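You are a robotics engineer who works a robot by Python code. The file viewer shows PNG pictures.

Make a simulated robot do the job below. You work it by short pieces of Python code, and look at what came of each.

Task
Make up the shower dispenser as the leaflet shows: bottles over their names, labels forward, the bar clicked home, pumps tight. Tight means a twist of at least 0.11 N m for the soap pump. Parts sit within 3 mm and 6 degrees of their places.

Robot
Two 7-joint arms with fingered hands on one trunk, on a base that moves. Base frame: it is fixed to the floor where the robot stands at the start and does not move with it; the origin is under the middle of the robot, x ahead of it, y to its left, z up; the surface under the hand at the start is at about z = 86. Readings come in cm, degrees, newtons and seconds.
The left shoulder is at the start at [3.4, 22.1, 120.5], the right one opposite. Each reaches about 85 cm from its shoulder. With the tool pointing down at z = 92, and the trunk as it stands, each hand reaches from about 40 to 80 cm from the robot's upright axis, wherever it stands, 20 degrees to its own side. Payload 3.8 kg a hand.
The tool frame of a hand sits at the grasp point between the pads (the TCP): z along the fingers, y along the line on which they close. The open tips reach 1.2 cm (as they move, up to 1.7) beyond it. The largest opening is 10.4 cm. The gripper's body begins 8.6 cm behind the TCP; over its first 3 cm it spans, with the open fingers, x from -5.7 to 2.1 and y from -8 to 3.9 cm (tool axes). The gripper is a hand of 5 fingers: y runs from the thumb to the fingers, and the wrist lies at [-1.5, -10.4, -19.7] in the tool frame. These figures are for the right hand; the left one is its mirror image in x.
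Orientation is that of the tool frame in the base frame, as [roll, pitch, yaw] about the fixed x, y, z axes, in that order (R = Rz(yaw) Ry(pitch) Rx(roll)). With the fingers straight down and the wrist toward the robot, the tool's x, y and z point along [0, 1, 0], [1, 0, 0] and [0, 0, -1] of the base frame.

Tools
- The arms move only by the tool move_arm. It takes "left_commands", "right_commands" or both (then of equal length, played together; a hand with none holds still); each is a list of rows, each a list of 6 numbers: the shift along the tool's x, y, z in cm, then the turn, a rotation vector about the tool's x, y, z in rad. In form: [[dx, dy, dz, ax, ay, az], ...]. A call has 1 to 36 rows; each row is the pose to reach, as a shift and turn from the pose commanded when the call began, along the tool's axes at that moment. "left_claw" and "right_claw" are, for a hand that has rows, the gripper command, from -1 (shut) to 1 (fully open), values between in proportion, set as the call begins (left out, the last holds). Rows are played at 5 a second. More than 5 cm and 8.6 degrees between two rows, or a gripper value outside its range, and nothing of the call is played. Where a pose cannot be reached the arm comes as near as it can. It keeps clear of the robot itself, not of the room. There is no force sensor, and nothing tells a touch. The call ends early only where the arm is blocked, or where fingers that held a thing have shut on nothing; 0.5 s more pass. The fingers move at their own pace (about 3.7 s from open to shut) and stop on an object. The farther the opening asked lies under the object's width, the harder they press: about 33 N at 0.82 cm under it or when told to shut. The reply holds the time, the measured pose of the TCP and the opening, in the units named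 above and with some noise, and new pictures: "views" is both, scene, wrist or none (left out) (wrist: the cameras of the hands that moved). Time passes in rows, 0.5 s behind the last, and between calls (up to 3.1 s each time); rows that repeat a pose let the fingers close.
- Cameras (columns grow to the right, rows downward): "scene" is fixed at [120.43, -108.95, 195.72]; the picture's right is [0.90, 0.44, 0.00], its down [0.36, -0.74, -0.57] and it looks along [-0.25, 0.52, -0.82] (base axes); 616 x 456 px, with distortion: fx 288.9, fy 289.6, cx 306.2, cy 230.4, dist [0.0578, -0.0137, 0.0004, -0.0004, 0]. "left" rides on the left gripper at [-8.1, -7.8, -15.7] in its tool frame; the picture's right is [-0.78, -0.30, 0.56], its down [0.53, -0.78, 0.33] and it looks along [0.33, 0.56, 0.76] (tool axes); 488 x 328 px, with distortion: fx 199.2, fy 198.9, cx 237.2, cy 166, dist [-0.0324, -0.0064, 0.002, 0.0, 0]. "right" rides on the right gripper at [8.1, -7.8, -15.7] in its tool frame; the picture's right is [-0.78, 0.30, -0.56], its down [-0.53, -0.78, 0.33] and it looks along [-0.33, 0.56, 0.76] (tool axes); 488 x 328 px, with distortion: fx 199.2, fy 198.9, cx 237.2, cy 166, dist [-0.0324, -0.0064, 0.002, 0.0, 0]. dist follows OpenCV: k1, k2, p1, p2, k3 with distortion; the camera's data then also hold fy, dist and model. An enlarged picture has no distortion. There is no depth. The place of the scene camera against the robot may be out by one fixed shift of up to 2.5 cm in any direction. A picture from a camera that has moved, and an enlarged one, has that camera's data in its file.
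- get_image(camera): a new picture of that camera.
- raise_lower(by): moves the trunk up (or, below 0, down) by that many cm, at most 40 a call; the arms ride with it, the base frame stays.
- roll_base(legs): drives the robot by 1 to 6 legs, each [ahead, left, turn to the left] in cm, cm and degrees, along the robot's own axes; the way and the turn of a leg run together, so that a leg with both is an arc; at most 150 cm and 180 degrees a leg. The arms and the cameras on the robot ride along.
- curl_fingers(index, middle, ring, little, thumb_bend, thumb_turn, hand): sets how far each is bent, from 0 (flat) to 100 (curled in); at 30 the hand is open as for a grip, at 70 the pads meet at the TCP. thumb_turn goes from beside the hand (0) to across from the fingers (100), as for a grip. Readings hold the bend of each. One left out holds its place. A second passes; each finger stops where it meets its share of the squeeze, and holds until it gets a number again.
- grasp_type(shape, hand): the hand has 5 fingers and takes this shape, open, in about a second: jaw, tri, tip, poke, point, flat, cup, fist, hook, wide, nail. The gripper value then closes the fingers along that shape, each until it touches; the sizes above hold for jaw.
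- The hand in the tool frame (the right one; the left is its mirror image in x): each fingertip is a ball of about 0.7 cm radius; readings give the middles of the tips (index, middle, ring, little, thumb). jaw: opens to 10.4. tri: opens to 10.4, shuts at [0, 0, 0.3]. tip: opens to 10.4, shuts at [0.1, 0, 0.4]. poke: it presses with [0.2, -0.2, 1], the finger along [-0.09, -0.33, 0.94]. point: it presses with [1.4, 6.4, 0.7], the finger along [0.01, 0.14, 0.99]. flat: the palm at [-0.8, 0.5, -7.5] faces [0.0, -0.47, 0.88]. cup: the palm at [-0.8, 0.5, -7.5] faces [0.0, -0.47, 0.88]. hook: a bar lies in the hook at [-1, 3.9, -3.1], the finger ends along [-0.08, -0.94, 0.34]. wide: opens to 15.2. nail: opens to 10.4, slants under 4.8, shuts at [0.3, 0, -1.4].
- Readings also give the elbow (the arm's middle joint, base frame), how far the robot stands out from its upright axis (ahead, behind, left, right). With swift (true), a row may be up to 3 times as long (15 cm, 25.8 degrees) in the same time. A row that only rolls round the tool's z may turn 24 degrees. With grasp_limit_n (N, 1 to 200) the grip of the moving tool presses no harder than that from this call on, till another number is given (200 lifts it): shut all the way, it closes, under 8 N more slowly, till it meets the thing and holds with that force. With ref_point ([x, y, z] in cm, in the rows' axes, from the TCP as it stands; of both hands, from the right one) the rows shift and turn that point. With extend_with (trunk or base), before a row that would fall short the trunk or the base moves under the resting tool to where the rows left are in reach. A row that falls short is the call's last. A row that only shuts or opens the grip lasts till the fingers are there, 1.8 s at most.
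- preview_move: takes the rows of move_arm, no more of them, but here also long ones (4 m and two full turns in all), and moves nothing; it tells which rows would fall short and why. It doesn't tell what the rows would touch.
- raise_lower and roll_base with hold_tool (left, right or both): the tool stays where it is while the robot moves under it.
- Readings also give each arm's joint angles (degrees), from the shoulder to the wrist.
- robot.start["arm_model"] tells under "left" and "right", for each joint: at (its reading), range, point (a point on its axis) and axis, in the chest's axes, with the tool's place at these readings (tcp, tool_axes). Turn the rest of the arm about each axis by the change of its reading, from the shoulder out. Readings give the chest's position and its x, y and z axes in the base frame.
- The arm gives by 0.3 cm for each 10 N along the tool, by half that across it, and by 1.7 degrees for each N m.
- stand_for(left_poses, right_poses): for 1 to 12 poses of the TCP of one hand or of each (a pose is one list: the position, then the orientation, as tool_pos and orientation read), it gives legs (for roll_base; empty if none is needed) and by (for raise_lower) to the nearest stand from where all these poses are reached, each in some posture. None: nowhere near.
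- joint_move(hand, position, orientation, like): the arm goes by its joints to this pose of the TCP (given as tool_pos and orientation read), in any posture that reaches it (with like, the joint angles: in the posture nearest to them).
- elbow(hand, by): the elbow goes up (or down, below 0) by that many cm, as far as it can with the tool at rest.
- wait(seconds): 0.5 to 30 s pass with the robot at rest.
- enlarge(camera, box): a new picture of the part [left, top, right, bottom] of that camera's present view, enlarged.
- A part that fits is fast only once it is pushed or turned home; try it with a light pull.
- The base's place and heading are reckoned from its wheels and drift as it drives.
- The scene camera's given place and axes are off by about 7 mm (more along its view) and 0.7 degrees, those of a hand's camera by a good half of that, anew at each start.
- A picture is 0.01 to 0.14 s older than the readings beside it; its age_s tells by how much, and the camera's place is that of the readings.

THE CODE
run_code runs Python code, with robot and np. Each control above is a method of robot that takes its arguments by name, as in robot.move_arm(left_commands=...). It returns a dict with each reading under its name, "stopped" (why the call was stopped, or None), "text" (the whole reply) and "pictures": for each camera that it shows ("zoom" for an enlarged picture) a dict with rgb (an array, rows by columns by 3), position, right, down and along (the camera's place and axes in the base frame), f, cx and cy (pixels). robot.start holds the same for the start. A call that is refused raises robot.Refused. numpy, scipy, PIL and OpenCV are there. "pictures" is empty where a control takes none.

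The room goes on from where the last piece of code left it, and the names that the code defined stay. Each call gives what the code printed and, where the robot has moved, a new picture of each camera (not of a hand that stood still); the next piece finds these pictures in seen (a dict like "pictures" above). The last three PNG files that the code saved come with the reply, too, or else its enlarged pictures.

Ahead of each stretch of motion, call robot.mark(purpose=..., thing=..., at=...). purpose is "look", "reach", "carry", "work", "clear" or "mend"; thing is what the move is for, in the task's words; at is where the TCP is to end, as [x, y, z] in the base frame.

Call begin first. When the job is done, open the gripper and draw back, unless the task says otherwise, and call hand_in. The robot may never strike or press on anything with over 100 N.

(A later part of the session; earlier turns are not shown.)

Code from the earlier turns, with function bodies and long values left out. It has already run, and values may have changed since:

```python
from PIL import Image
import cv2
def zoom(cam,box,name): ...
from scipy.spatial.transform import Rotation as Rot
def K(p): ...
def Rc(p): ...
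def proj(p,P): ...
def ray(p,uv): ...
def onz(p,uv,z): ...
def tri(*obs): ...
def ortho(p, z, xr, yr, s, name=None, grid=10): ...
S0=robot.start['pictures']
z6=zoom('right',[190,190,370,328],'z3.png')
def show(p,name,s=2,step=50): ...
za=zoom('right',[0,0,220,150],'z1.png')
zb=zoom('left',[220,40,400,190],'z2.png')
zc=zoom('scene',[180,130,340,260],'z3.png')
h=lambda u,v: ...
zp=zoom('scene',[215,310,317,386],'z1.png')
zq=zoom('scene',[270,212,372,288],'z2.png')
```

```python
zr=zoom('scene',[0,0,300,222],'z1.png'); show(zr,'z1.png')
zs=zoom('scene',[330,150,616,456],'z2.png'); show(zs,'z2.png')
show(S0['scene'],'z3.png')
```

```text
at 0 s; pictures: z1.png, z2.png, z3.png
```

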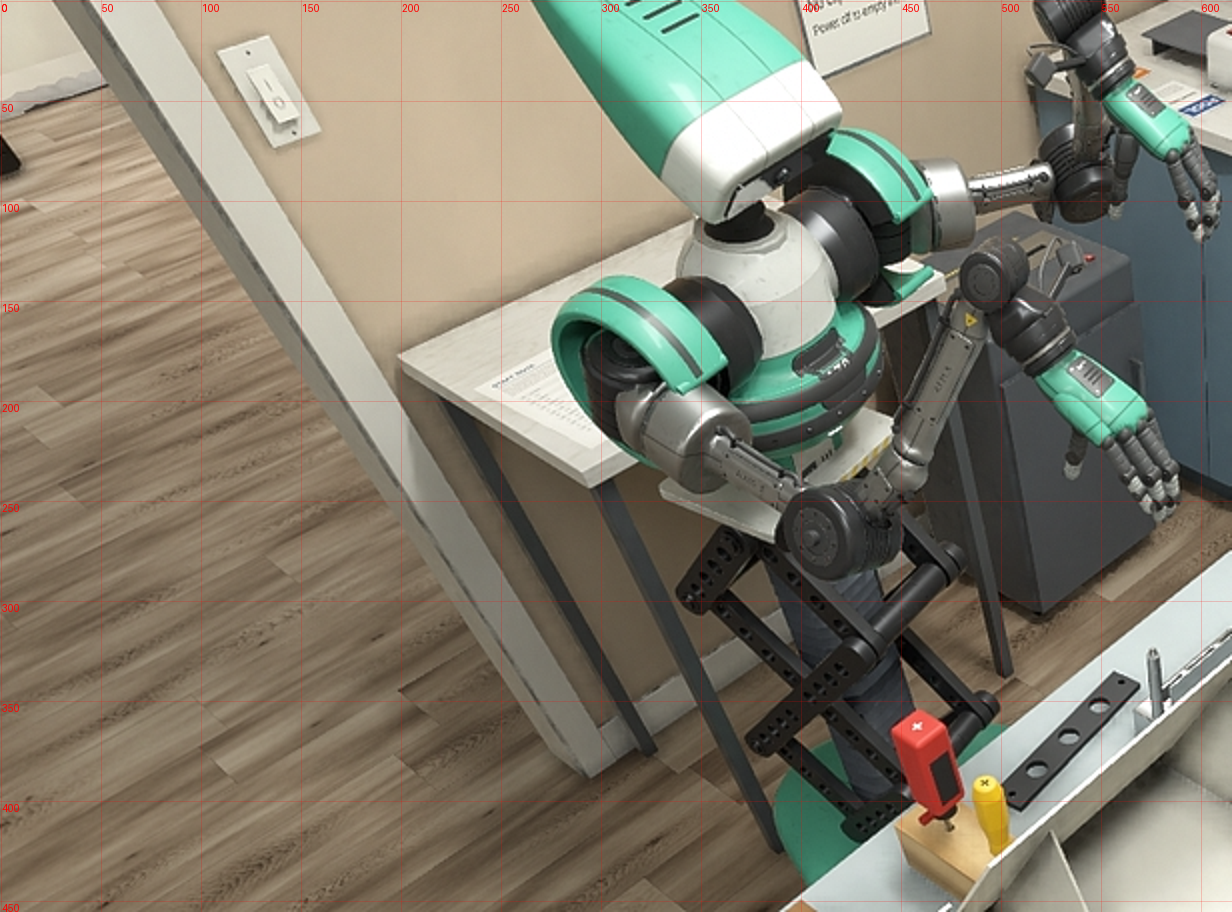

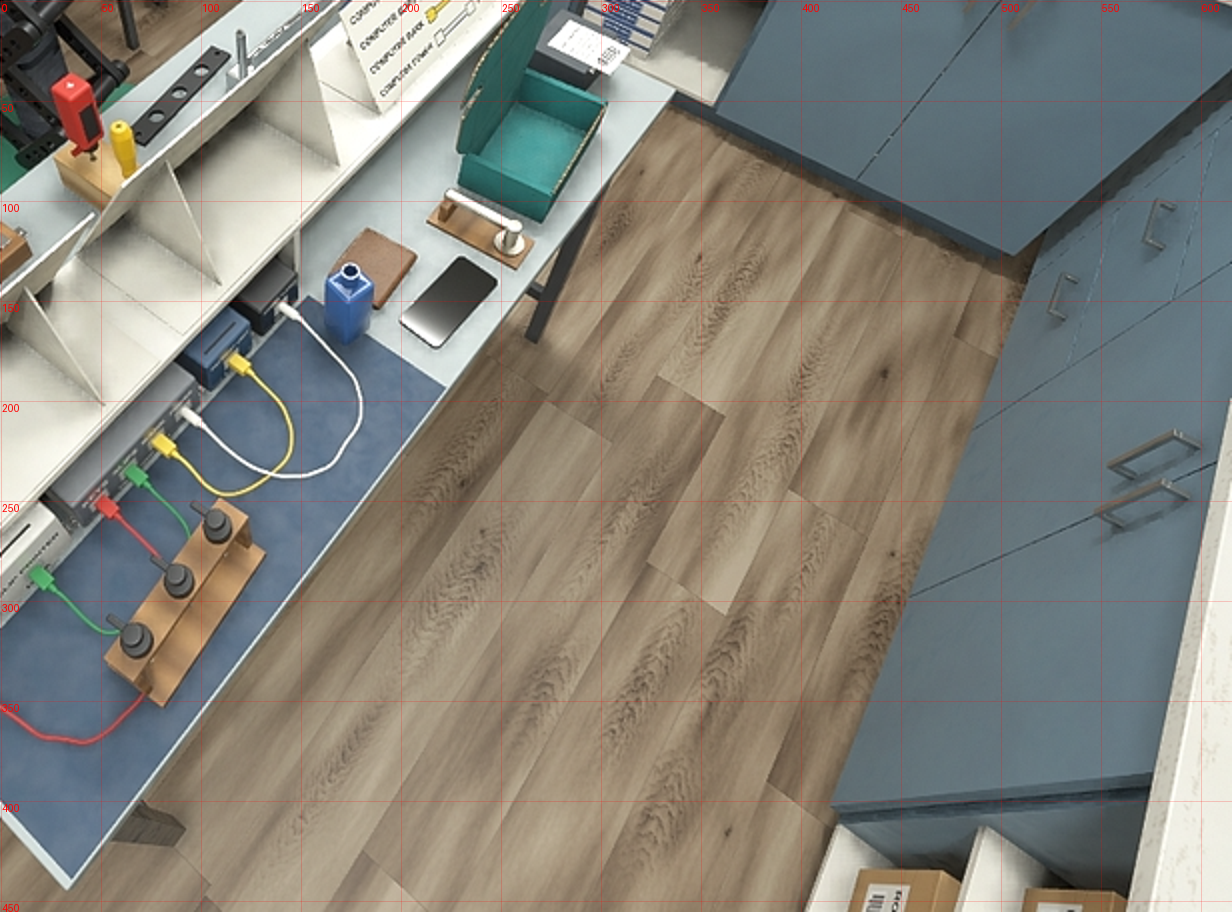

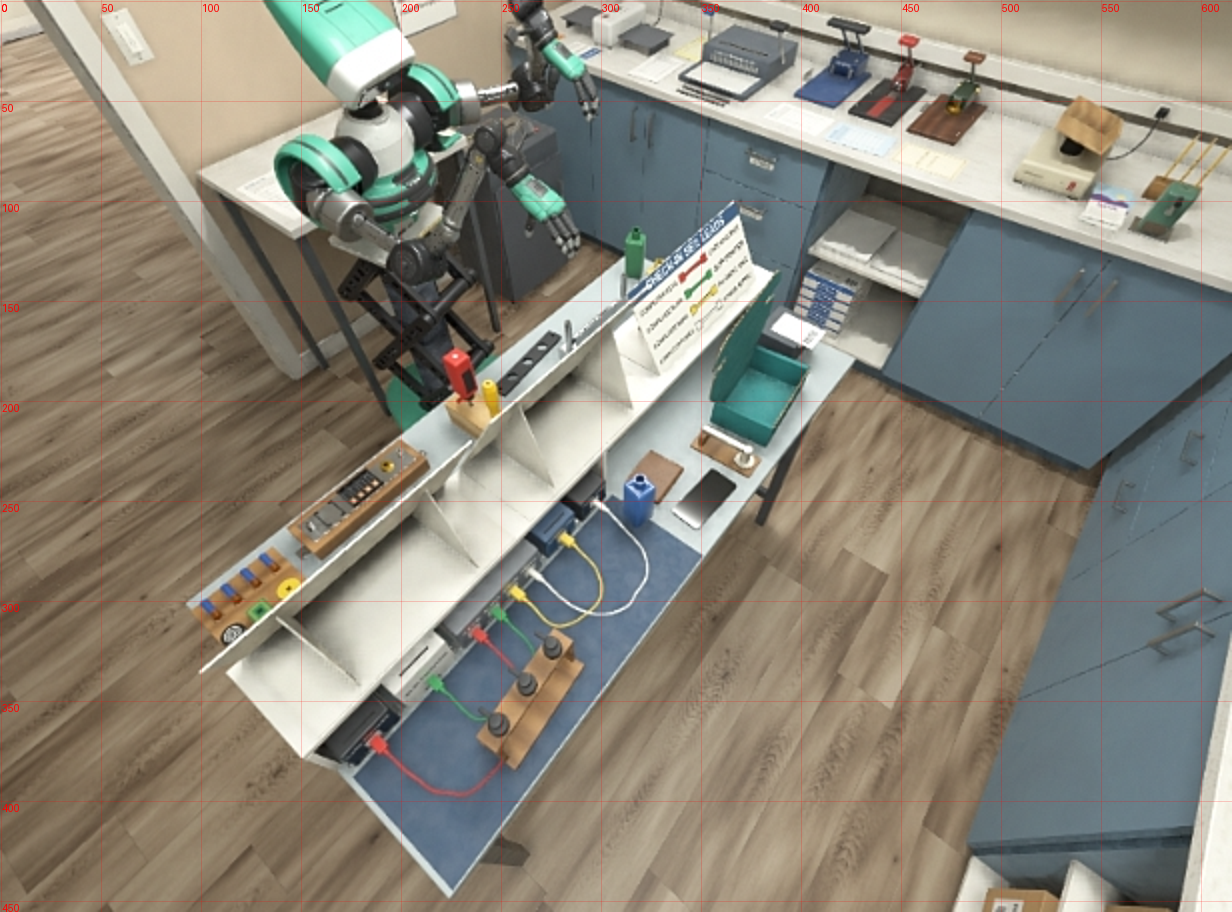

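```python
sc=S0['scene']
c1=onz(zs,h(675,91),86); c2=onz(zs,h(67,888),86); c3=onz(sc,h(187,603),86)
print(c1,c2,c3, np.degrees(np.arctan2(*(c1-c2)[[0,1]])), np.linalg.norm(c1-c2), np.linalg.norm(c3-c2))
TH=np.radians(-12.4)
U=np.array([np.cos(TH),np.sin(TH),0]); V=np.array([-np.sin(TH),np.cos(TH),0]); Z=np.array([0,0,1.])
def uv(P): P=np.array(P); return np.array([P@U,P@V,P[2]])
def xy(u,v,z=0): return u*U+v*V+z*Z
print('table',uv(c1),uv(c2),uv(c3))
print('table legs',uv(onz(zs,h(533,341),0)),uv(onz(zs,h(180,838),0)))
print('side table legs',uv(onz(zr,h(780,850),0)),uv(onz(zr,h(1005,675),0)),uv(onz(zr,h(648,753),0)))
for z in (74,80,85,90): print(z,'side table top',uv(onz(zr,h(587,475),z)),uv(onz(zr,h(944,279),z)),uv(onz(zr,h(398,356),z)))
print('door jamb',uv(onz(zr,h(590,777),0)))
print('far cabinets',uv(onz(zs,h(833,805),10)),uv(onz(zs,h(1045,232),10)))
for z in (86,90,92): print('far counter',uv(onz(zs,h(1232,400),z)),uv(onz(zs,h(1124,910),z)))
print('left cabinets',uv(onz(zs,h(1008,256),10)),uv(onz(zs,h(716,108),10)))
print('left counter',uv(onz(sc,h(1232,288),90)),uv(onz(sc,h(600,75),90)))
print('shredder',uv(onz(zr,h(1037,615),0)))
print('blue mouth',uv(onz(zq,h(604,327),100.7)),'corners',[uv(onz(zq,h(*a),86)) for a in [(500,540),(585,623),(682,552)]])
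for z in (98,100,102): print('pump heads',[uv(onz(zp,h(*a),z)) for a in [(727,139),(570,359),(394,602)]])
print('rack base',[uv(onz(zp,h(*a),87)) for a in [(931,277),(521,895),(298,722)]])
for z in (94,95,96,97): print('rack top',[uv(onz(zp,h(*a),z)) for a in [(859,132),(402,791),(282,697),(745,56)]])
print('posts',uv([67.7,6.5,100]),uv([63,-15.9,100]),'yellow',uv([74.4,14,100.8]),'green',uv(onz(zb,h(345,444),100.7)),'shelf',uv([84.29,28.06,99]),uv([102.89,23.43,99.5]))
print('red driver top',uv(onz(zc,h(385,335),108)), 'yellow', uv(tri((zc,h(498,430)),(z6,(328,204)))[0]))
print('bar',[uv(onz(zc,h(*a),86.6)) for a in [(726,262),(689,299),(638,352),(585,406),(543,449)]])
```

```text
[129.86  16.54  86.  ] [  99.56 -121.62   86.  ] [  27.57 -105.75   86.  ] 12.371626142111344 141.4458263830963 73.72160529001313
table [123.28  44.04  86.  ] [123.35 -97.4   86.  ] [ 49.63 -97.36  86.  ]
table legs [119.05  38.31   0.  ] [120.33 -92.62   0.  ]
side table legs [-34.43 -14.14   0.  ] [-34.87  51.91   0.  ] [-78.9  -14.23   0.  ]
74 side table top [-56.85  -6.89  74.  ] [-57.13  74.52  74.  ] [-115.36   -6.73   74.  ]
80 side table top [-47.09 -10.52  80.  ] [-47.36  66.88  80.  ] [-102.73  -10.37   80.  ]
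85 side table top [-38.96 -13.54  85.  ] [-39.22  60.51  85.  ] [-92.19 -13.4   85.  ]
90 side table top [-30.84 -16.57  90.  ] [-31.08  54.14  90.  ] [-81.66 -16.43  90.  ]
door jamb [-82.78 -26.33   0.  ]
far cabinets [209.25 -16.55  10.  ] [208.27 142.42  10.  ]
far counter [207.39  36.61  86.  ] [207.13 -33.62  86.  ]
far counter [204.97  32.34  90.  ] [204.72 -35.33  90.  ]
far counter [203.76  30.2   92.  ] [203.52 -36.19  92.  ]
left cabinets [202.71 128.47  10.  ] [123.2  131.32  10.  ]
left counter [190.11 123.76  90.  ] [-25.51 122.45  90.  ]
shredder [-43.58  71.58   0.  ]
blue mouth [106.79 -28.42 100.7 ] corners [array([104.04, -30.06,  86.  ]), array([108.48, -30.87,  86.  ]), array([109.5 , -26.39,  86.  ])]
pump heads [array([113.58, -62.53,  98.  ]), array([114.22, -69.56,  98.  ]), array([114.82, -76.83,  98.  ])]
pump heads [array([114.15, -62.9 , 100.  ]), array([114.77, -69.79, 100.  ]), array([115.36, -76.91, 100.  ])]
pump heads [array([114.71, -63.26, 102.  ]), array([115.32, -70.01, 102.  ]), array([115.89, -76.98, 102.  ])]
rack base [array([118.14, -59.81,  87.  ]), array([119.96, -79.62,  87.  ]), array([111.98, -80.35,  87.  ])]
rack top [array([115.33, -59.27,  94.  ]), array([117.18, -79.84,  94.  ]), array([113.08, -80.2 ,  94.  ]), array([111.25, -59.64,  94.  ])]
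rack top [array([115.58, -59.48,  95.  ]), array([117.42, -79.85,  95.  ]), array([113.36, -80.2 ,  95.  ]), array([111.54, -59.84,  95.  ])]
rack top [array([115.84, -59.69,  96.  ]), array([117.65, -79.86,  96.  ]), array([113.63, -80.2 ,  96.  ]), array([111.83, -60.05,  96.  ])]
rack top [array([116.09, -59.9 ,  97.  ]), array([117.89, -79.86,  97.  ]), array([113.91, -80.21,  97.  ]), array([112.13, -60.25,  97.  ])]
posts [ 64.72  20.89 100.  ] [ 64.94  -2.   100.  ] yellow [ 69.66  29.65 100.8 ] green [ 56.28  36.97 100.7 ] shelf [76.3  45.51 99.  ] [95.46 44.98 99.5 ]
red driver top [ 60.41 -31.81 108.  ] yellow [ 69.33 -31.29 105.1 ]
bar [array([55.52,  1.68, 86.6 ]), array([56.  , -3.06, 86.6 ]), array([56.77, -9.52, 86.6 ]), array([ 57.47, -15.89,  86.6 ]), array([ 58.02, -20.76,  86.6 ])]
at 0 s; pictures: none, as the robot has not moved
```

```python
import time
from scipy.optimize import least_squares
from scipy.spatial.transform import Slerp
AM=robot.start['arm_model']
ST=dict(robot.start)
def upd(r):
    for k,v in r.items():
        if k!='pictures': ST[k]=v
    return r
def RPY(o): return Rot.from_euler('xyz',o,degrees=True).as_matrix()
def rpy(R): return Rot.from_matrix(R).as_euler('xyz',degrees=True)
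def pose(hd): return np.array(ST[hd+'_tool_pos'],float),RPY(ST[hd+'_orientation'])
def rv(ax,deg): return Rot.from_rotvec(np.array(ax,float)/np.linalg.norm(ax)*np.radians(deg)).as_matrix()
RD=np.array([[0,1,0],[1,0,0],[0,0,-1.]]).T
def down(yaw,pitch=0,roll=0):
    # yaw: heading of tool y (deg, base frame); pitch>0 lifts fingers forward
    return rv([0,0,1],yaw)@rv([0,1,0],-pitch)@rv([1,0,0],roll)@RD
def fk(hd,q,full=False):
    m=AM[hd]; R=np.eye(3); t=np.zeros(3); pts=[]
    for i in range(7):
        a=np.array(m['axis'][i]); p=np.array(m['point'][i]); pts.append(R@p+t)
        Ri=Rot.from_rotvec(a*np.radians(q[i]-m['at'][i])).as_matrix()
        t=t+R@(p-Ri@p); R=R@Ri
    P=R@np.array(m['tcp'])+t; Rt=R@np.array(m['tool_axes']).T
    return (P,Rt,np.array(pts)) if full else (P,Rt)
def chest(): return np.array(ST['chest position']),np.array(ST['chest axes']).T
def ik(hd,P,R,q0=None,ch=None,w=0.002):
    cp,cR=ch or chest(); Pl=cR.T@(P-cp); Rl=cR.T@R
    rg=np.array(AM[hd]['range']); q0=np.clip(np.array(ST[hd+'_joint angles'] if q0 is None else q0,float),rg[:,0]+.01,rg[:,1]-.01)
    def f(q):
        p,r=fk(hd,q); return np.r_[p-Pl,30*Rot.from_matrix(r@Rl.T).as_rotvec(),w*(q-q0)]
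    s=least_squares(f,q0,bounds=(rg[:,0],rg[:,1])); return s.x,np.linalg.norm(s.fun[:6])
CMD={hd:pose(hd) for hd in('left','right')}
def path(start,wps,step=3.0,dang=7.0,n=None,blend=0.0,ease=True):
    """poses along a polyline of (P,R) with rounded corners and eased speed"""
    W=[start]+list(wps); Ps=[];Rs=[]
    for a,b in zip(W[:-1],W[1:]):
        w=Rot.from_matrix(b[1]@a[1].T).as_rotvec()
        L=max(np.linalg.norm(b[0]-a[0])/step,np.degrees(np.linalg.norm(w))/dang); m=max(1,int(np.ceil(L*20)))
        for s in np.arange(m)/m: Ps.append(a[0]+(b[0]-a[0])*s); Rs.append(Rot.from_rotvec(w*s).as_matrix()@a[1])
    Ps.append(W[-1][0]); Rs.append(W[-1][1]); Ps=np.array(Ps); N=len(Ps)-1
    k=int(blend/step*20)
    if k>0:
        Ps=np.array([Ps[i-min(k,i,N-i):i+min(k,i,N-i)+1].mean(0) for i in range(N+1)])
    if n is None: n=max(1,int(np.ceil(N/20*(1.25 if ease else 1))))
    t=np.arange(1,n+1)/n
    if ease and n>3:
        a=0.2; vm=1/(1-a); t=np.where(t<a,vm*t*t/(2*a),np.where(t>1-a,1-vm*(1-t)**2/(2*a),vm*(t-a/2)))
    out=[]
    for s in t*N:
        i=min(int(s),N-1); f=s-i
        w=Rot.from_matrix(Rs[i+1]@Rs[i].T).as_rotvec()
        out.append((Ps[i]+(Ps[i+1]-Ps[i])*f,Rot.from_rotvec(w*f).as_matrix()@Rs[i]))
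    return out
def rows(hd,poses,start=None):
    P0,R0=start or CMD[hd]
    return [[float(x) for x in np.r_[R0.T@(P-P0),Rot.from_matrix(R0.T@R).as_rotvec()]] for P,R in poses]
def prev(**k):
    r=robot.preview_move(**{hd+'_commands':rows(hd,p) for hd,p in k.items()}); print(r['text']); return r
def state(*hs):
    for hd in hs or('left','right'):
        P,R=pose(hd); e=Rot.from_matrix(R@CMD[hd][1].T).as_rotvec()
        print(hd,'pos',P,'uv',uv(P),'err',P-CMD[hd][0],np.degrees(e),'gap',ST[hd+'_finger_gap'],'q',ST[hd+'_joint angles'],'elbow',ST[hd+'_elbow'])
    print('t',ST['time_s'],'base',ST['robot x, y, heading'],'chest',ST['chest position'],'out',ST['stands out'])
def play(left=None,right=None,**kw):
    d={hd:p for hd,p in(('left',left),('right',right)) if p is not None}
    n=len(next(iter(d.values())))
    for i in range(0,n,36):
        r=upd(robot.move_arm(**{hd+'_commands':rows(hd,p[i:i+36]) for hd,p in d.items()},**kw))
        for hd,p in d.items(): CMD[hd]=p[i:i+36][-1]
        if r['stopped']:
            print('STOPPED',r['stopped']); print(r['text'][:600])
            for hd in d: CMD[hd]=pose(hd)
            break
    state(*d); return r
CAM={'left':(np.array([-8.1,-7.8,-15.7]),None),'right':(np.array([8.1,-7.8,-15.7]),None)}
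for hd in CAM:
    P,R=pose(hd); CAM[hd]=(R.T@(S0[hd]['position']-P),R.T@Rc(S0[hd]).T)
def vcam(hd,P,R):
    p={k:S0[hd][k] for k in('f','fy','cx','cy','dist')}; M=R@CAM[hd][1]
    p.update(position=P+R@CAM[hd][0],right=M[:,0],down=M[:,1],along=M[:,2]); return p
LF=np.array([[64.5,-63,99.3],[73.5,-22,99.3],[86.5,-23.5,123],[77,-65,123]])
for P,y,pt in [((50,-25,122),0,25),((50,-25,122),-30,25),((48,-30,122),-30,20),((45,-30,120),-40,10),((45,-35,120),-35,15),((45,-35,120),-45,0)]:
    R=down(y,pt); print(P,y,pt,proj(vcam('right',np.array(P,float),R),LF).round().tolist(), ik('right',np.array(P,float),R))
t0=time.time(); zoom('left',[255,70,345,180],'tmp.png'); print(time.time()-t0)
```

```text
(50, -25, 122) 0 25 [[294.0, 275.0], [170.0, 178.0], [239.0, 90.0], [355.0, 199.0]] (array([  51.17,   21.76,    0.33,  127.93,   22.4 , -109.8 ,   13.75]), np.float64(0.0008077584133134106))
(50, -25, 122) -30 25 [[257.0, 209.0], [114.0, 164.0], [166.0, 37.0], [296.0, 133.0]] (array([  83.04,   51.37,  -48.83,  124.67,   32.08, -115.  ,   67.56]), np.float64(0.002878983757711446))
(48, -30, 122) -30 20 [[250.0, 194.0], [95.0, 141.0], [145.0, 2.0], [294.0, 114.0]] (array([  73.15,   56.55,  -33.46,  125.63,   37.22, -115.  ,   59.96]), np.float64(0.0019699372336069274))
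(45, -30, 120) -40 10 [[251.0, 148.0], [83.0, 102.0], [114.0, -73.0], [297.0, 59.0]] (array([ 102.57,   65.65,  -66.2 ,  123.75,   59.34, -115.  ,   80.72]), np.float64(0.0034736540502654976))
(45, -35, 120) -35 15 [[240.0, 164.0], [58.0, 106.0], [100.0, -63.0], [286.0, 75.0]] (array([  63.21,   65.22,  -23.08,  127.66,   43.81, -115.  ,   60.96]), np.float64(0.001590511798953081))
(45, -35, 120) -45 0 [[247.0, 121.0], [46.0, 82.0], [199437.0, -55.0], [301.0, 13.0]] (array([ 101.67,   69.36,  -63.72,  114.07,   65.66, -115.  ,   75.33]), np.float64(0.003333633827287749))
0.47255587577819824
at 0 s; pictures: tmp.png
```

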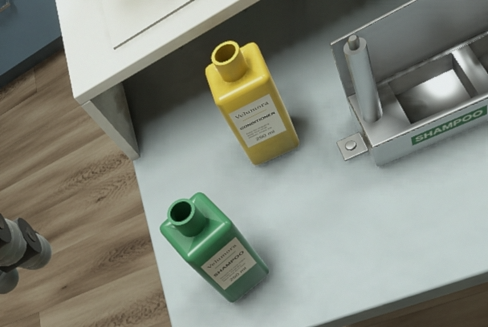

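```python
def zoom(cam,box,name=None):
    r=robot.enlarge(camera=cam,box=[int(round(b)) for b in box]); p=r['pictures']['zoom']; p['cam']=cam
    if name: Image.fromarray(p['rgb']).save(name)
    return p
VIEWS={}
def mosaic(cam,n=3,key=None):
    W,H=(616,456) if cam=='scene' else (488,328); base=S0[cam]
    f=base['f']*n; Wb,Hb=int(W*n*1.1),int(H*n*1.1); cx,cy=Wb/2,Hb/2
    acc=np.zeros((Hb,Wb,3),np.float32); wt=np.zeros((Hb,Wb),np.float32)
    for i in range(n):
        for j in range(n):
            p=zoom(cam,[max(0,W*i/n-2),max(0,H*j/n-2),min(W,W*(i+1)/n+2),min(H,H*(j+1)/n+2)])
            s=f/p['f']; M=np.array([[s,0,cx-s*p['cx']],[0,s,cy-s*p['cy']]])
            hh,ww=p['rgb'].shape[:2]
            w=np.outer(np.minimum(np.arange(hh),np.arange(hh)[::-1]).clip(0,30),np.minimum(np.arange(ww),np.arange(ww)[::-1]).clip(0,30)).astype(np.float32)
            wi=cv2.warpAffine(w,M,(Wb,Hb)); acc+=cv2.warpAffine(p['rgb'].astype(np.float32),M,(Wb,Hb),flags=cv2.INTER_CUBIC,borderMode=cv2.BORDER_REPLICATE)*wi[...,None]; wt+=wi
    out={k:p[k] for k in('position','right','down','along')}
    out.update(rgb=(acc/np.maximum(wt,1e-6)[...,None]).clip(0,255).astype(np.uint8),f=f,cx=cx,cy=cy,cam=cam)
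    if cam!='scene': out['tool']=pose(cam); out['cmd']=CMD[cam]; out['tips']=ST[cam+'_fingertips']
    if key: VIEWS[key]=out
    return out
mosaic('left',4,'L0'); mosaic('right',4,'R0'); mosaic('scene',5,'S0')
Image.fromarray(VIEWS['L0']['rgb']).resize((1073,721)).save('z1.png')
mask=np.zeros((328,488),np.uint8); cv2.fillPoly(mask,[np.array([[235,150],[255,122],[290,116],[335,122],[410,180],[488,190],[488,328],[350,328],[290,232],[210,272],[198,250],[260,180]])],1)
g=np.array([LF[0]+(LF[1]-LF[0])*a+(LF[3]-LF[0])*b for a in np.linspace(0,1,9) for b in np.linspace(0,.9,6)])
res=[]
for x in(44,48,52,56):
  for y in(-15,-20,-25,-30,-35,-40):
    for z in(118,122,126):
      for yw in(0,-10,-20,-30,-40):
        for pt in(10,20,30,40):
          for rl in (-30,-15,0,15):
            P=np.array([x,y,z],float);R=down(yw,pt,rl);q=proj(vcam('right',P,R),g)
            if (q.min(0)>3).all() and (q.max(0)<[484,324]).all() and not mask[q[:,1].astype(int),q[:,0].astype(int)].any():
                res.append((np.linalg.norm(P-CMD['right'][0])+.5*np.degrees(Rot.from_matrix(R@RD.T).magnitude()),x,y,z,yw,pt,rl))
res.sort()
for r in res[:10]: print(r, ik('right',np.array(r[1:4],float),down(*r[4:])))
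```

```text
(np.float64(32.62022534271981), 56, -15, 126, -20, 30, -30) (array([  70.31,   -4.05,  -32.43,   93.69,  -42.74, -115.  ,   10.9 ]), np.float64(0.001409439330164276))
(np.float64(34.98947147275365), 56, -20, 126, -20, 30, -30) (array([  69.57,    4.55,  -31.12,   99.29,  -36.03, -115.  ,   10.16]), np.float64(0.0013847546186405175))
(np.float64(35.08495093397181), 52, -15, 126, -20, 30, -30) (array([  63.92,  -10.19,  -28.78,  102.39,  -54.51, -115.  ,    1.59]), np.float64(0.0014883278363467941))
(np.float64(35.51885017698142), 56, -15, 118, -40, 30, -30) (array([  61.98,  -14.  ,  -28.42,   79.37,  -66.29, -115.  ,   22.27]), np.float64(0.0014596131193239947))
(np.float64(35.51885017698142), 56, -15, 118, -30, 40, -30) (array([  60.67,    0.65,  -43.34,   93.22,  -52.61, -115.  ,   27.97]), np.float64(0.0011956340622691448))
(np.float64(35.62783394592659), 56, -15, 126, -30, 30, -30) (array([  71.16,  -11.14,  -28.78,   84.21,  -55.96, -115.  ,   12.24]), np.float64(0.0014347738680328859))
(np.float64(36.12095192075046), 56, -15, 122, -40, 30, -30) (array([  67.34,  -15.99,  -25.84,   76.87,  -67.48, -115.  ,   18.65]), np.float64(0.0015068528217641564))
(np.float64(36.12095192075046), 56, -15, 122, -30, 40, -30) (array([  65.08,   -1.61,  -40.78,   91.68,  -53.13, -115.  ,   23.46]), np.float64(0.001225682169524378))
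(np.float64(36.27885785613533), 56, -15, 126, -40, 20, -30) (array([ 132.63,    6.41, -114.72,   67.07,   71.38, -115.  ,   72.43]), np.float64(0.0025514149994502622))
(np.float64(36.27885785613533), 56, -15, 126, -20, 40, -30) (array([  71.19,    5.14,  -42.82,   98.95,  -38.09, -115.  ,   21.57]), np.float64(0.0011287088203449185))
at 0 s; pictures: z1.png
```

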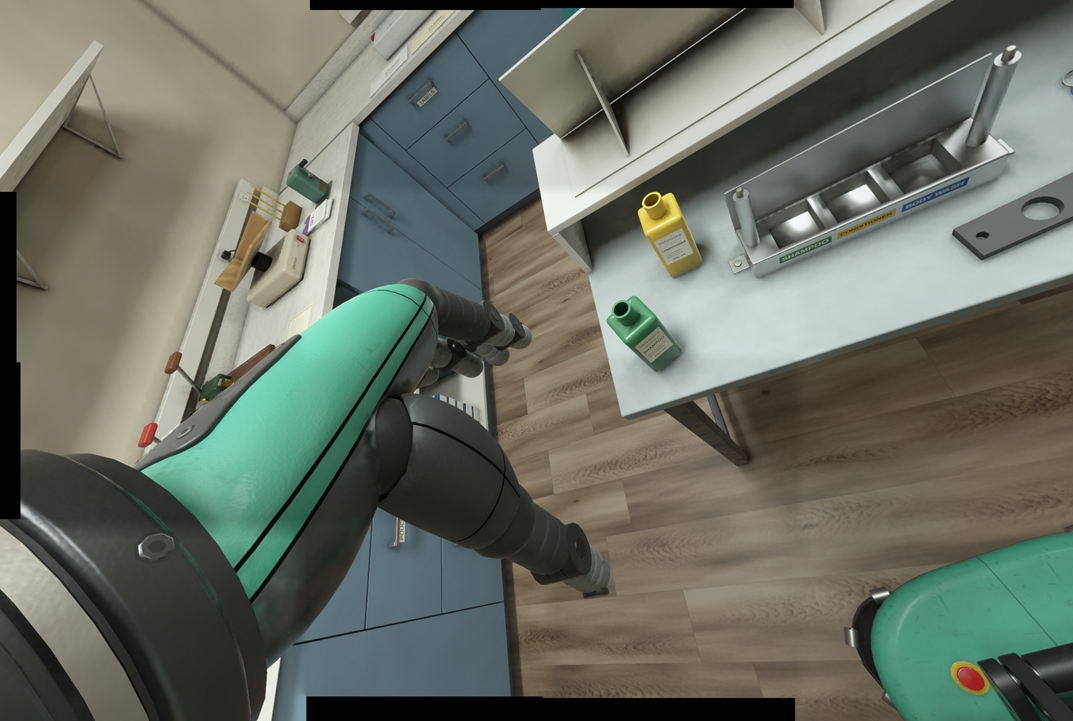

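```python
HP=np.array([xy(62,19,89),xy(65,16,101),xy(62,0,89),xy(65,9,101)])
res=[]
for x in(40,44,48,52,56):
  for y in(-10,-15,-20,-25,-30,-35,-40,-45):
    for z in(118,122,126,130,134):
      for yw in(10,0,-10,-20,-30,-40):
        for pt in(10,20,30,40,50):
          for rl in (-45,-30,-15,0,15):
            P=np.array([x,y,z],float);R=down(yw,pt,rl);q=proj(vcam('right',P,R),np.r_[g,HP])
            if (q.min(0)>3).all() and (q.max(0)<[484,324]).all() and not mask[q[:,1].astype(int),q[:,0].astype(int)].any():
                res.append((np.linalg.norm(P-CMD['right'][0])+.5*np.degrees(Rot.from_matrix(R@RD.T).magnitude()),x,y,z,yw,pt,rl))
res.sort(); print(len(res))
for r in res[:12]+[r for r in res if r[6]>=-15][:12]: print(np.array(r), ik('right',np.array(r[1:4],float),down(*r[4:])))
```

```text
1
[ 47.59  40.   -15.   134.    10.    10.   -45.  ] (array([ 144.03,   34.81,  -88.48,  115.02,   75.42, -115.  ,   42.  ]), np.float64(0.0020001716479444956))
at 0 s; pictures: none, as the robot has not moved
```

```python
res=[]
for x in(46,50,54):
  for y in(-20,-25,-30,-35):
    for z in(118,122,126):
      for yw in(-10,-20,-30,-40):
        for pt in(20,30,40,50):
          for rl in (-20,-10,0):
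            P=np.array([x,y,z],float);R=down(yw,pt,rl);q=proj(vcam('right',P,R),g)
            if (q.min(0)>3).all() and (q.max(0)<[484,324]).all() and not mask[q[:,1].astype(int),q[:,0].astype(int)].any():
                res.append((np.linalg.norm(P-CMD['right'][0])+.5*np.degrees(Rot.from_matrix(R@RD.T).magnitude()),x,y,z,yw,pt,rl))
res.sort(); print(len(res))
for r in res[:6]: print(np.array(r), ik('right',np.array(r[1:4],float),down(*r[4:])))
r=res[0]
pl=path(CMD['right'],[(np.array(r[1:4],float),down(*r[4:]))]); print(len(pl)); prev(right=pl);
```

```text
128
[ 37.65  54.   -20.   122.   -30.    40.   -20.  ] (array([  60.57,   10.32,  -36.98,  109.91,  -41.26, -115.  ,   25.42]), np.float64(0.0011503029684738406))
[ 39.14  50.   -20.   126.   -40.    20.   -20.  ] (array([ 140.15,   27.61, -110.8 ,   97.1 ,   73.35, -115.  ,   85.33]), np.float64(0.00238860795045181))
[ 39.51  54.   -20.   126.   -40.    30.   -20.  ] (array([ 134.81,   24.39, -110.77,   93.68,   60.2 , -115.  ,   85.79]), np.float64(0.002688854193078456))
[ 39.51  54.   -20.   126.   -30.    40.   -20.  ] (array([  65.36,    6.8 ,  -33.97,  107.19,  -42.42, -115.  ,   20.14]), np.float64(0.001208251683719769))
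[ 40.5  50.  -20.  122.  -40.   30.  -20. ] (array([ 139.18,   26.21, -116.76,  106.15,   67.14, -115.  ,   97.13]), np.float64(0.00252742804042018))
[ 40.5  50.  -20.  122.  -30.   40.  -20. ] (array([  54.04,    4.97,  -33.47,  118.11,  -51.47, -115.  ,   16.29]), np.float64(0.0013147904745590526))
11
every row is in reach
right fingertips at the last pose, as now bent (base frame): [[58.3, -22.0, 125.4], [57.3, -23.3, 125.8], [56.0, -24.2, 126.5], [54.2, -24.0, 128.2], [50.1, -17.8, 118.1]]
at 0 s; pictures: scene
```

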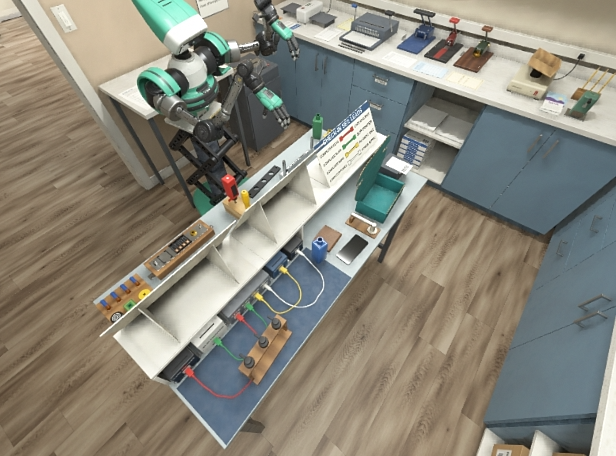

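```python
P=np.array([52,-26,122.]);R=down(-30,40,-15)
robot.mark(purpose='look',thing='leaflet',at=P.tolist())
r=play(right=path(CMD['right'],[(P,R)]))
m=mosaic('right',4,'R1')
def rect(p,O,A,B,la,lb,s,name=None):
    a=np.arange(0,la,1/s); b=np.arange(0,lb,1/s); aa,bb=np.meshgrid(a,b)
    Pw=O+aa.reshape(-1,1)*A+bb.reshape(-1,1)*B; q=proj(p,Pw).astype(np.float32)
    im=cv2.remap(p['rgb'],q[:,0].reshape(aa.shape),q[:,1].reshape(aa.shape),cv2.INTER_CUBIC)
    if name: Image.fromarray(im).save(name)
    return im
B=(LF[1]-LF[2]); B-=V*(B@V); B/=np.linalg.norm(B)
rect(m,LF[2]+4*V-4*B,-V,B,52,34,24,'z1.png');
```

```text
right pos [ 52.09 -25.93 121.93] uv [ 56.44 -14.14 121.93] err [ 0.09  0.07 -0.07] [ 0.09 -0.1   0.08] gap 10.39 q [110.2, 50.5, -89.2, 122.1, 25.6, -115.1, 77.8] elbow [23.46, -42.77, 126.28]
t 2.6 base [-0.02, 0.06, -0.0] chest [-0.61, 0.05, 120.82] out [57.6, 36.8, 54.3, 48.8]
at 3 s; pictures: scene, right, z1.png
```

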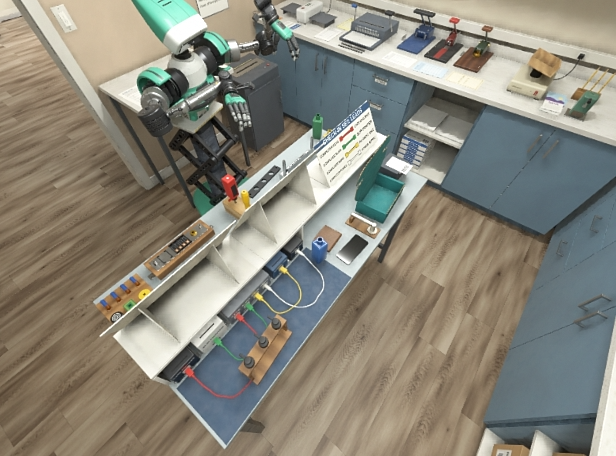

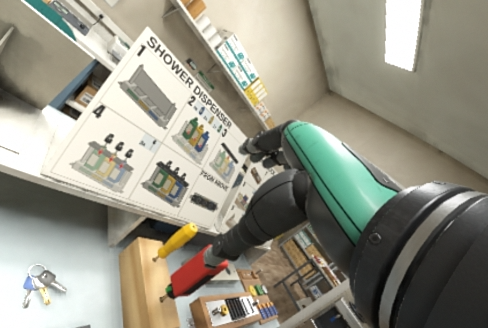

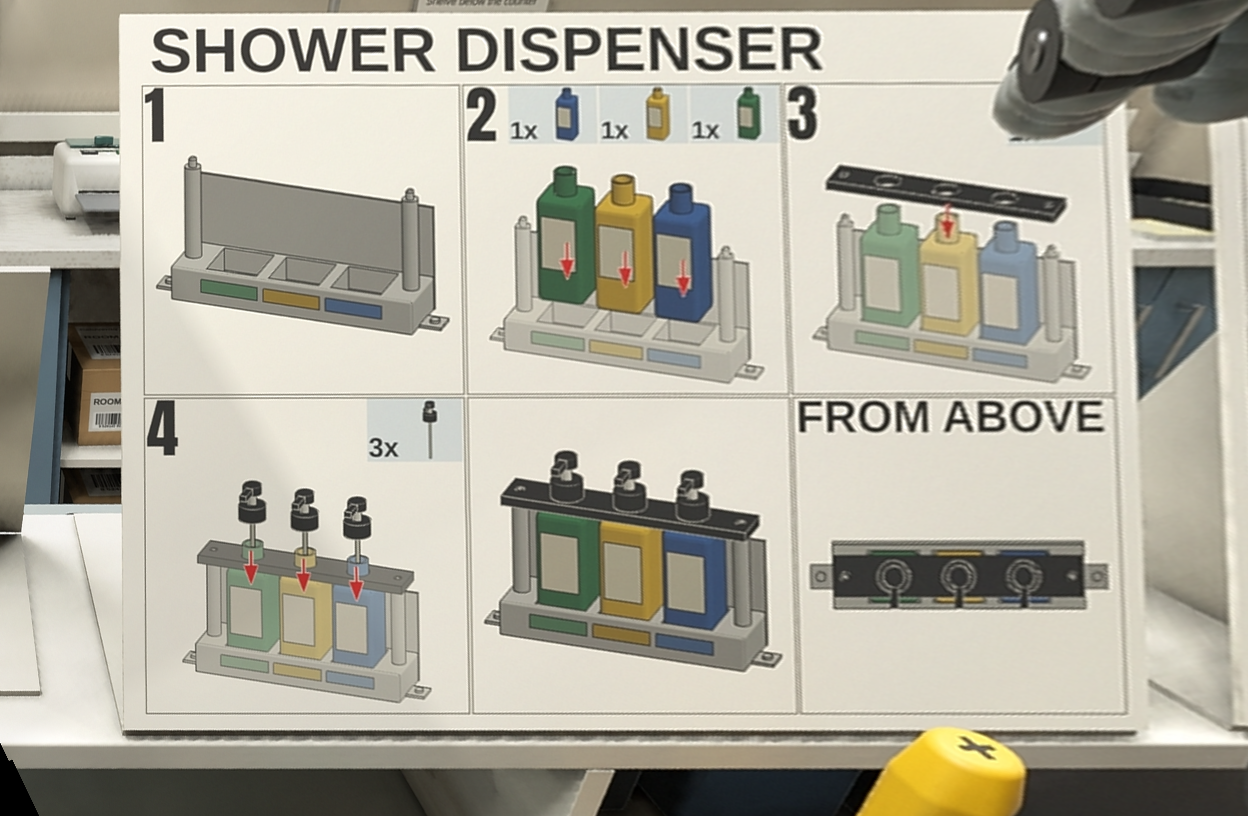

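```python
def zoomat(cam,P,half,name=None,p0=None,s=2):
    p0=p0 or (S0['scene'] if cam=='scene' else vcam(cam,*pose(cam)))
    W,H=(616,456) if cam=='scene' else (488,328)
    c=proj(p0,P)[0]; hw=half; hh=half*H/W
    c=np.clip(c,[hw,hh],[W-hw,H-hh])
    p=zoom(cam,[c[0]-hw,c[1]-hh,c[0]+hw,c[1]+hh])
    if cam!='scene': p['tool']=pose(cam); p['cmd']=CMD[cam]
    if name: show(p,name,s)
    return p
O=LF[2]+4*V-4*B
for i,(a,b) in enumerate([(6,16.5),(19.5,16.5),(33,16.5)]):
    p=zoomat('right',O-(a+7)*V+(b+7)*B,70 if i==0 else 45)
    rect(p,O-a*V+b*B,-V,B,14,14,60,'z%d.png'%(i+1))
```

```text
at 3 s; pictures: z1.png, z2.png, z3.png
```

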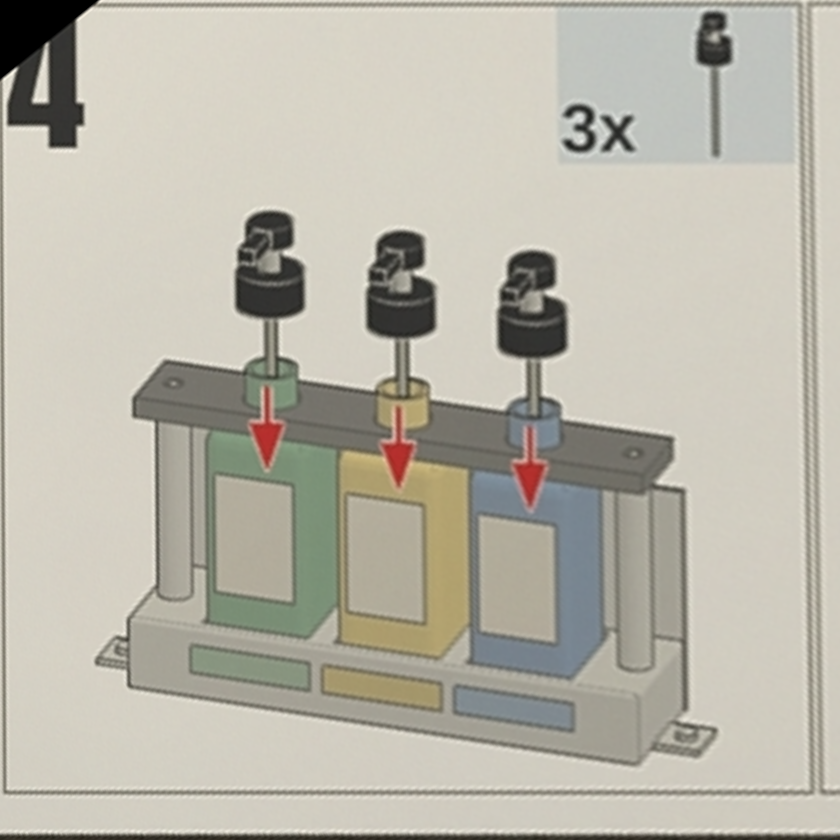

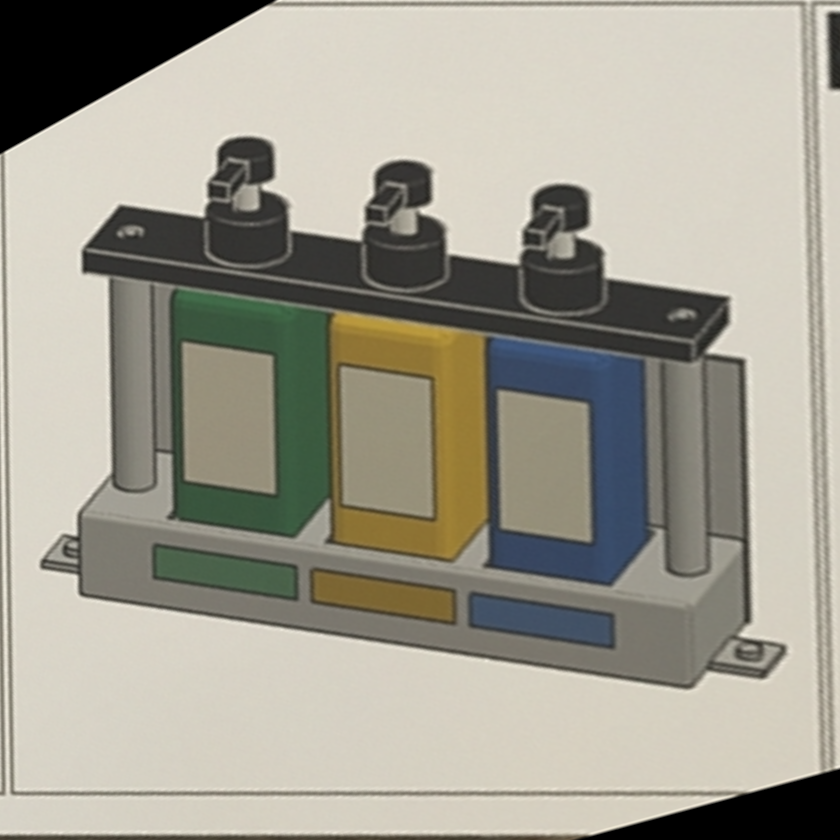

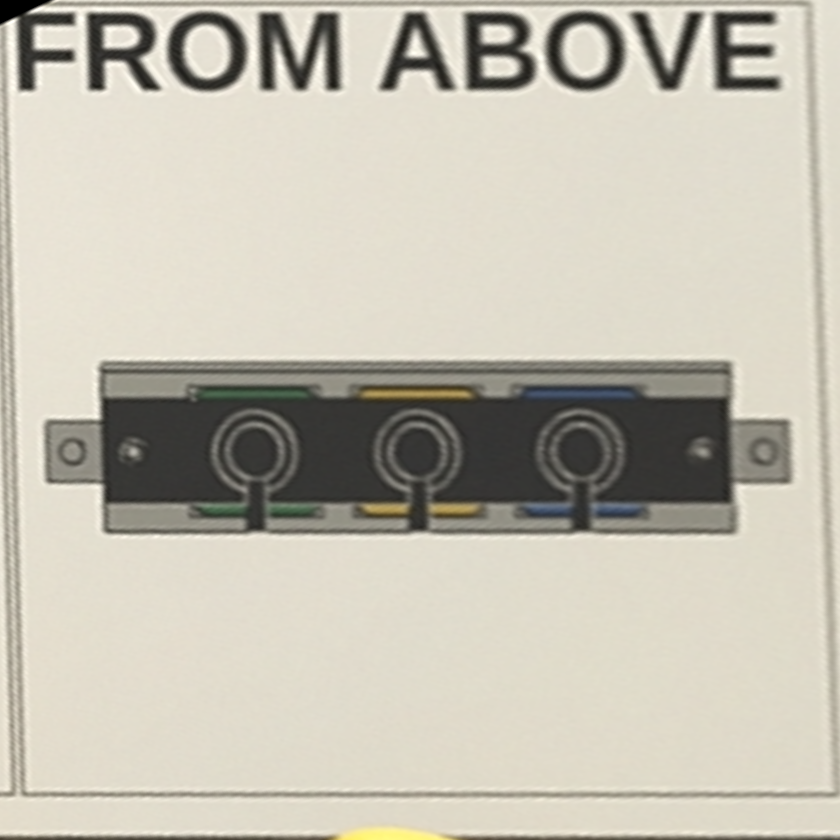

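```python
from scipy.spatial import ConvexHull
from scipy.ndimage import map_coordinates, gaussian_filter
def circ(c,r,n=48,a0=0,a1=360):
    t=np.radians(np.linspace(a0,a1,n+1)); return np.array(c,float)+r*np.stack([np.cos(t),np.sin(t),0*t],1)
def seg(a,b,n=16,tr=0.0):
    a=np.array(a,float);b=np.array(b,float); return a+(b-a)*np.linspace(tr,1-tr,n+1)[:,None]
def cyl_sides(c,r,z0,z1,cam,n=8):
    d=cam[:2]-np.array(c[:2]); a=np.arctan2(d[1],d[0]); b=np.arccos(min(1,r/np.linalg.norm(d)))
    return [seg([c[0]+r*np.cos(a+s*b),c[1]+r*np.sin(a+s*b),z0],[c[0]+r*np.cos(a+s*b),c[1]+r*np.sin(a+s*b),z1],n) for s in(1,-1)]
def rbox_sil(lo,hi,r,cam,cam0,n=14):
    """silhouette segments of a rounded box; cam0 fixes the choice of edges"""
    lo=np.array(lo,float);hi=np.array(hi,float);out=[]
    for ax in range(3):
        i,j=[k for k in range(3) if k!=ax]
        for si in(0,1):
            for sj in(0,1):
                vi=cam0[i]>hi0[i] if si else cam0[i]<lo0[i]; vj=cam0[j]>hi0[j] if sj else cam0[j]<lo0[j]
                if vi==vj: continue
                c=np.array([hi[i]-r if si else lo[i]+r,hi[j]-r if sj else lo[j]+r]); d=cam[[i,j]]-c
                a=np.arctan2(d[1],d[0]); b=np.arccos(r/np.linalg.norm(d)); o=np.array([2*si-1,2*sj-1.])
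                e=max([np.array([np.cos(a+s*b),np.sin(a+s*b)]) for s in(1,-1)],key=lambda e:e@o)
                A=np.zeros(3);A[[i,j]]=c+r*e;Bp=A.copy();A[ax]=lo[ax]+.6;Bp[ax]=hi[ax]-.6
                out.append(seg(A,Bp,n*2 if ax==2 else n))
    return out
lo0=np.array([-2.4,-2.4,0]);hi0=np.array([2.4,2.4,11.8])
BD=dict(w=2.4,H=11.8,r=.5,T=14.7,R=1.25,ri=.95)
def bottle(cam,cam0,d=None):
    d=d or BD
    return rbox_sil([-d['w'],-d['w'],0],[d['w'],d['w'],d['H']],d['r'],cam,cam0)+[circ([0,0,d['T']],d['R']),circ([0,0,d['T']],d['ri'])]+cyl_sides([0,0],d['R'],d['T']-2,d['T']-.2,cam)
def place(model,P,R,p,P0=None,R0=None,**k):
    if P0 is None: P0,R0=P,R
    return [c@R.T+P for c in model(R.T@(p['position']-P),R0.T@(p['position']-P0),**k)]
def sm(p):
    if 'sm' not in p: p['sm']=gaussian_filter(np.sqrt(p['rgb'].astype(np.float32))*16,(.8,.8,0))
    return p['sm']
def find_edges(p,curves,rad,thr=2.0):
    Q=[];N=[]
    for c in curves:
        q=proj(p,c); t=np.gradient(q,axis=0); t/=np.linalg.norm(t,axis=1)[:,None]+1e-9; Q.append(q);N.append(np.stack([-t[:,1],t[:,0]],1))
    Q=np.vstack(Q);N=np.vstack(N);T=np.stack([N[:,1],-N[:,0]],1); s=np.arange(-rad-1,rad+1.01,.25); im=sm(p); pr=0
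    for o in(-1.5,0,1.5):
        X=Q[:,None]+N[:,None]*s[None,:,None]+o*T[:,None]
        pr=pr+np.stack([map_coordinates(im[...,c],[X[...,1],X[...,0]],order=1,mode='nearest') for c in range(3)],-1)/3
    gr=np.linalg.norm(pr[:,4:]-pr[:,:-4],axis=2); ss=s[2:-2]
    k=(gr*np.exp(-.5*(ss/(rad*1.0))**2)).argmax(1); gm=gr[np.arange(len(k)),k]
    for _ in range(3):
        kk=np.clip(k[:,None]+np.array([-1,0,1]),0,len(ss)-1); k=kk[np.arange(len(k)),np.take_along_axis(gr,kk,1).argmax(1)]
    ok=(gm>thr)&(k>0)&(k<len(ss)-1)&(Q[:,0]>2)&(Q[:,1]>2)&(Q[:,0]<im.shape[1]-3)&(Q[:,1]<im.shape[0]-3)
    if 'ign' in p: ok&=map_coordinates(p['ign'],[Q[:,1],Q[:,0]],order=0)==0
    return Q+N*ss[k][:,None],N,ok
def efit(fn,x0,views,rads=(10,6,4,3,2,2),prior=None,verbose=True):
    """fn(x,xref,i,p)->curves in world"""
    x=np.array(x0,float);x0=x.copy()
    for rad in rads:
        xr=x.copy(); E=[find_edges(p,fn(x,xr,i,p),rad) for i,p in enumerate(views)]
        def f(x):
            r=[(((proj(p,np.vstack(fn(x,xr,i,p)))-e[0])*e[1]).sum(1))[e[2]] for i,(p,e) in enumerate(zip(views,E))]
            return np.concatenate(r+([np.repeat((x-x0)/prior/4,16)] if prior is not None else []))
        s=least_squares(f,x,loss='cauchy',f_scale=max(.5,rad/4)); x=s.x
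    if verbose: print('fit: n',len(s.fun),'inl',(abs(s.fun)<.7).mean().round(2),'med',np.median(abs(s.fun)).round(2))
    return x
def overlay(p,curves,name,pad=30,W=900,box=None):
    q=[proj(p,c) for c in curves]; a=np.vstack(q); l=np.maximum(a.min(0)-pad,0).astype(int); hh=np.minimum(a.max(0)+pad,p['rgb'].shape[1::-1]).astype(int)
    if box is not None: l=np.array(box[:2]);hh=np.array(box[2:])
    s=W/max(hh-l); im=cv2.resize(p['rgb'][l[1]:hh[1],l[0]:hh[0]],None,fx=s,fy=s,interpolation=cv2.INTER_CUBIC)
    for c in q:
        for pt in c: cv2.circle(im,tuple(int(v) for v in(((pt-l+.5)*s-.5)*16).round().clip(-1e6,1e6)),16,(255,0,255),-1,cv2.LINE_AA,4)
    if name: Image.fromarray(im).save(name)
    return im
def Rz(d): return rv([0,0,1],d)
L0,R0_,SS=VIEWS['L0'],VIEWS['R0'],VIEWS['S0']
for nm,a,b in[('green',(418,577),(472,535)),('yellow',(450,381),(514,352))]:
    A=onz(zb,h(*a),86);Bb=onz(zb,h(*b),86); print(nm,A,Bb,np.degrees(np.arctan2((A-Bb)[1],(A-Bb)[0]))-90)
def side(ims,name):
    H=max(i.shape[0] for i in ims); Image.fromarray(np.hstack([np.pad(i,((0,H-i.shape[0]),(0,4),(0,0))) for i in ims])).save(name)
ks=list(BD)
def fb(x,xr,i,p):
    d=dict(zip(ks,x[12:18])); y=x[4*i:4*i+4]; yr=xr[4*i:4*i+4]
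    return place(bottle,np.r_[y[:2],86],Rz(y[3]),p,np.r_[yr[:2],86],Rz(yr[3]),d=d)
gm=onz(zb,h(345,444),100.7); ym=onz(zb,h(408,218),100.7); ym2=onz(za,h(420,344),100.7)
x=efit(fb,[gm[0],gm[1],86,5,ym[0],ym[1],86,-8,ym2[0],ym2[1],86,-8]+list(BD.values()),[L0,L0,R0_],prior=np.array([2,2,1,20]*3+[.5]*6))
print(x)
side([overlay(p,fb(x,x,i,p),None,W=600,pad=15) for i,p in enumerate([L0,L0,R0_])],'z1.png')
```

```text
green [60.34 26.06 86.  ] [60.97 21.49 86.  ] 7.755177221282992
yellow [72.7 16.8 86. ] [71.65 12.18 86.  ] -12.846980514462714
fit: n 960 inl 0.89 med 0.18
[ 62.88  24.16  86.     9.61  74.23  14.05  86.   -12.92  74.68  14.21  86.   -12.79   2.51  12.21   0.86  14.6    0.9    0.9 ]
at 3 s; pictures: z1.png
```

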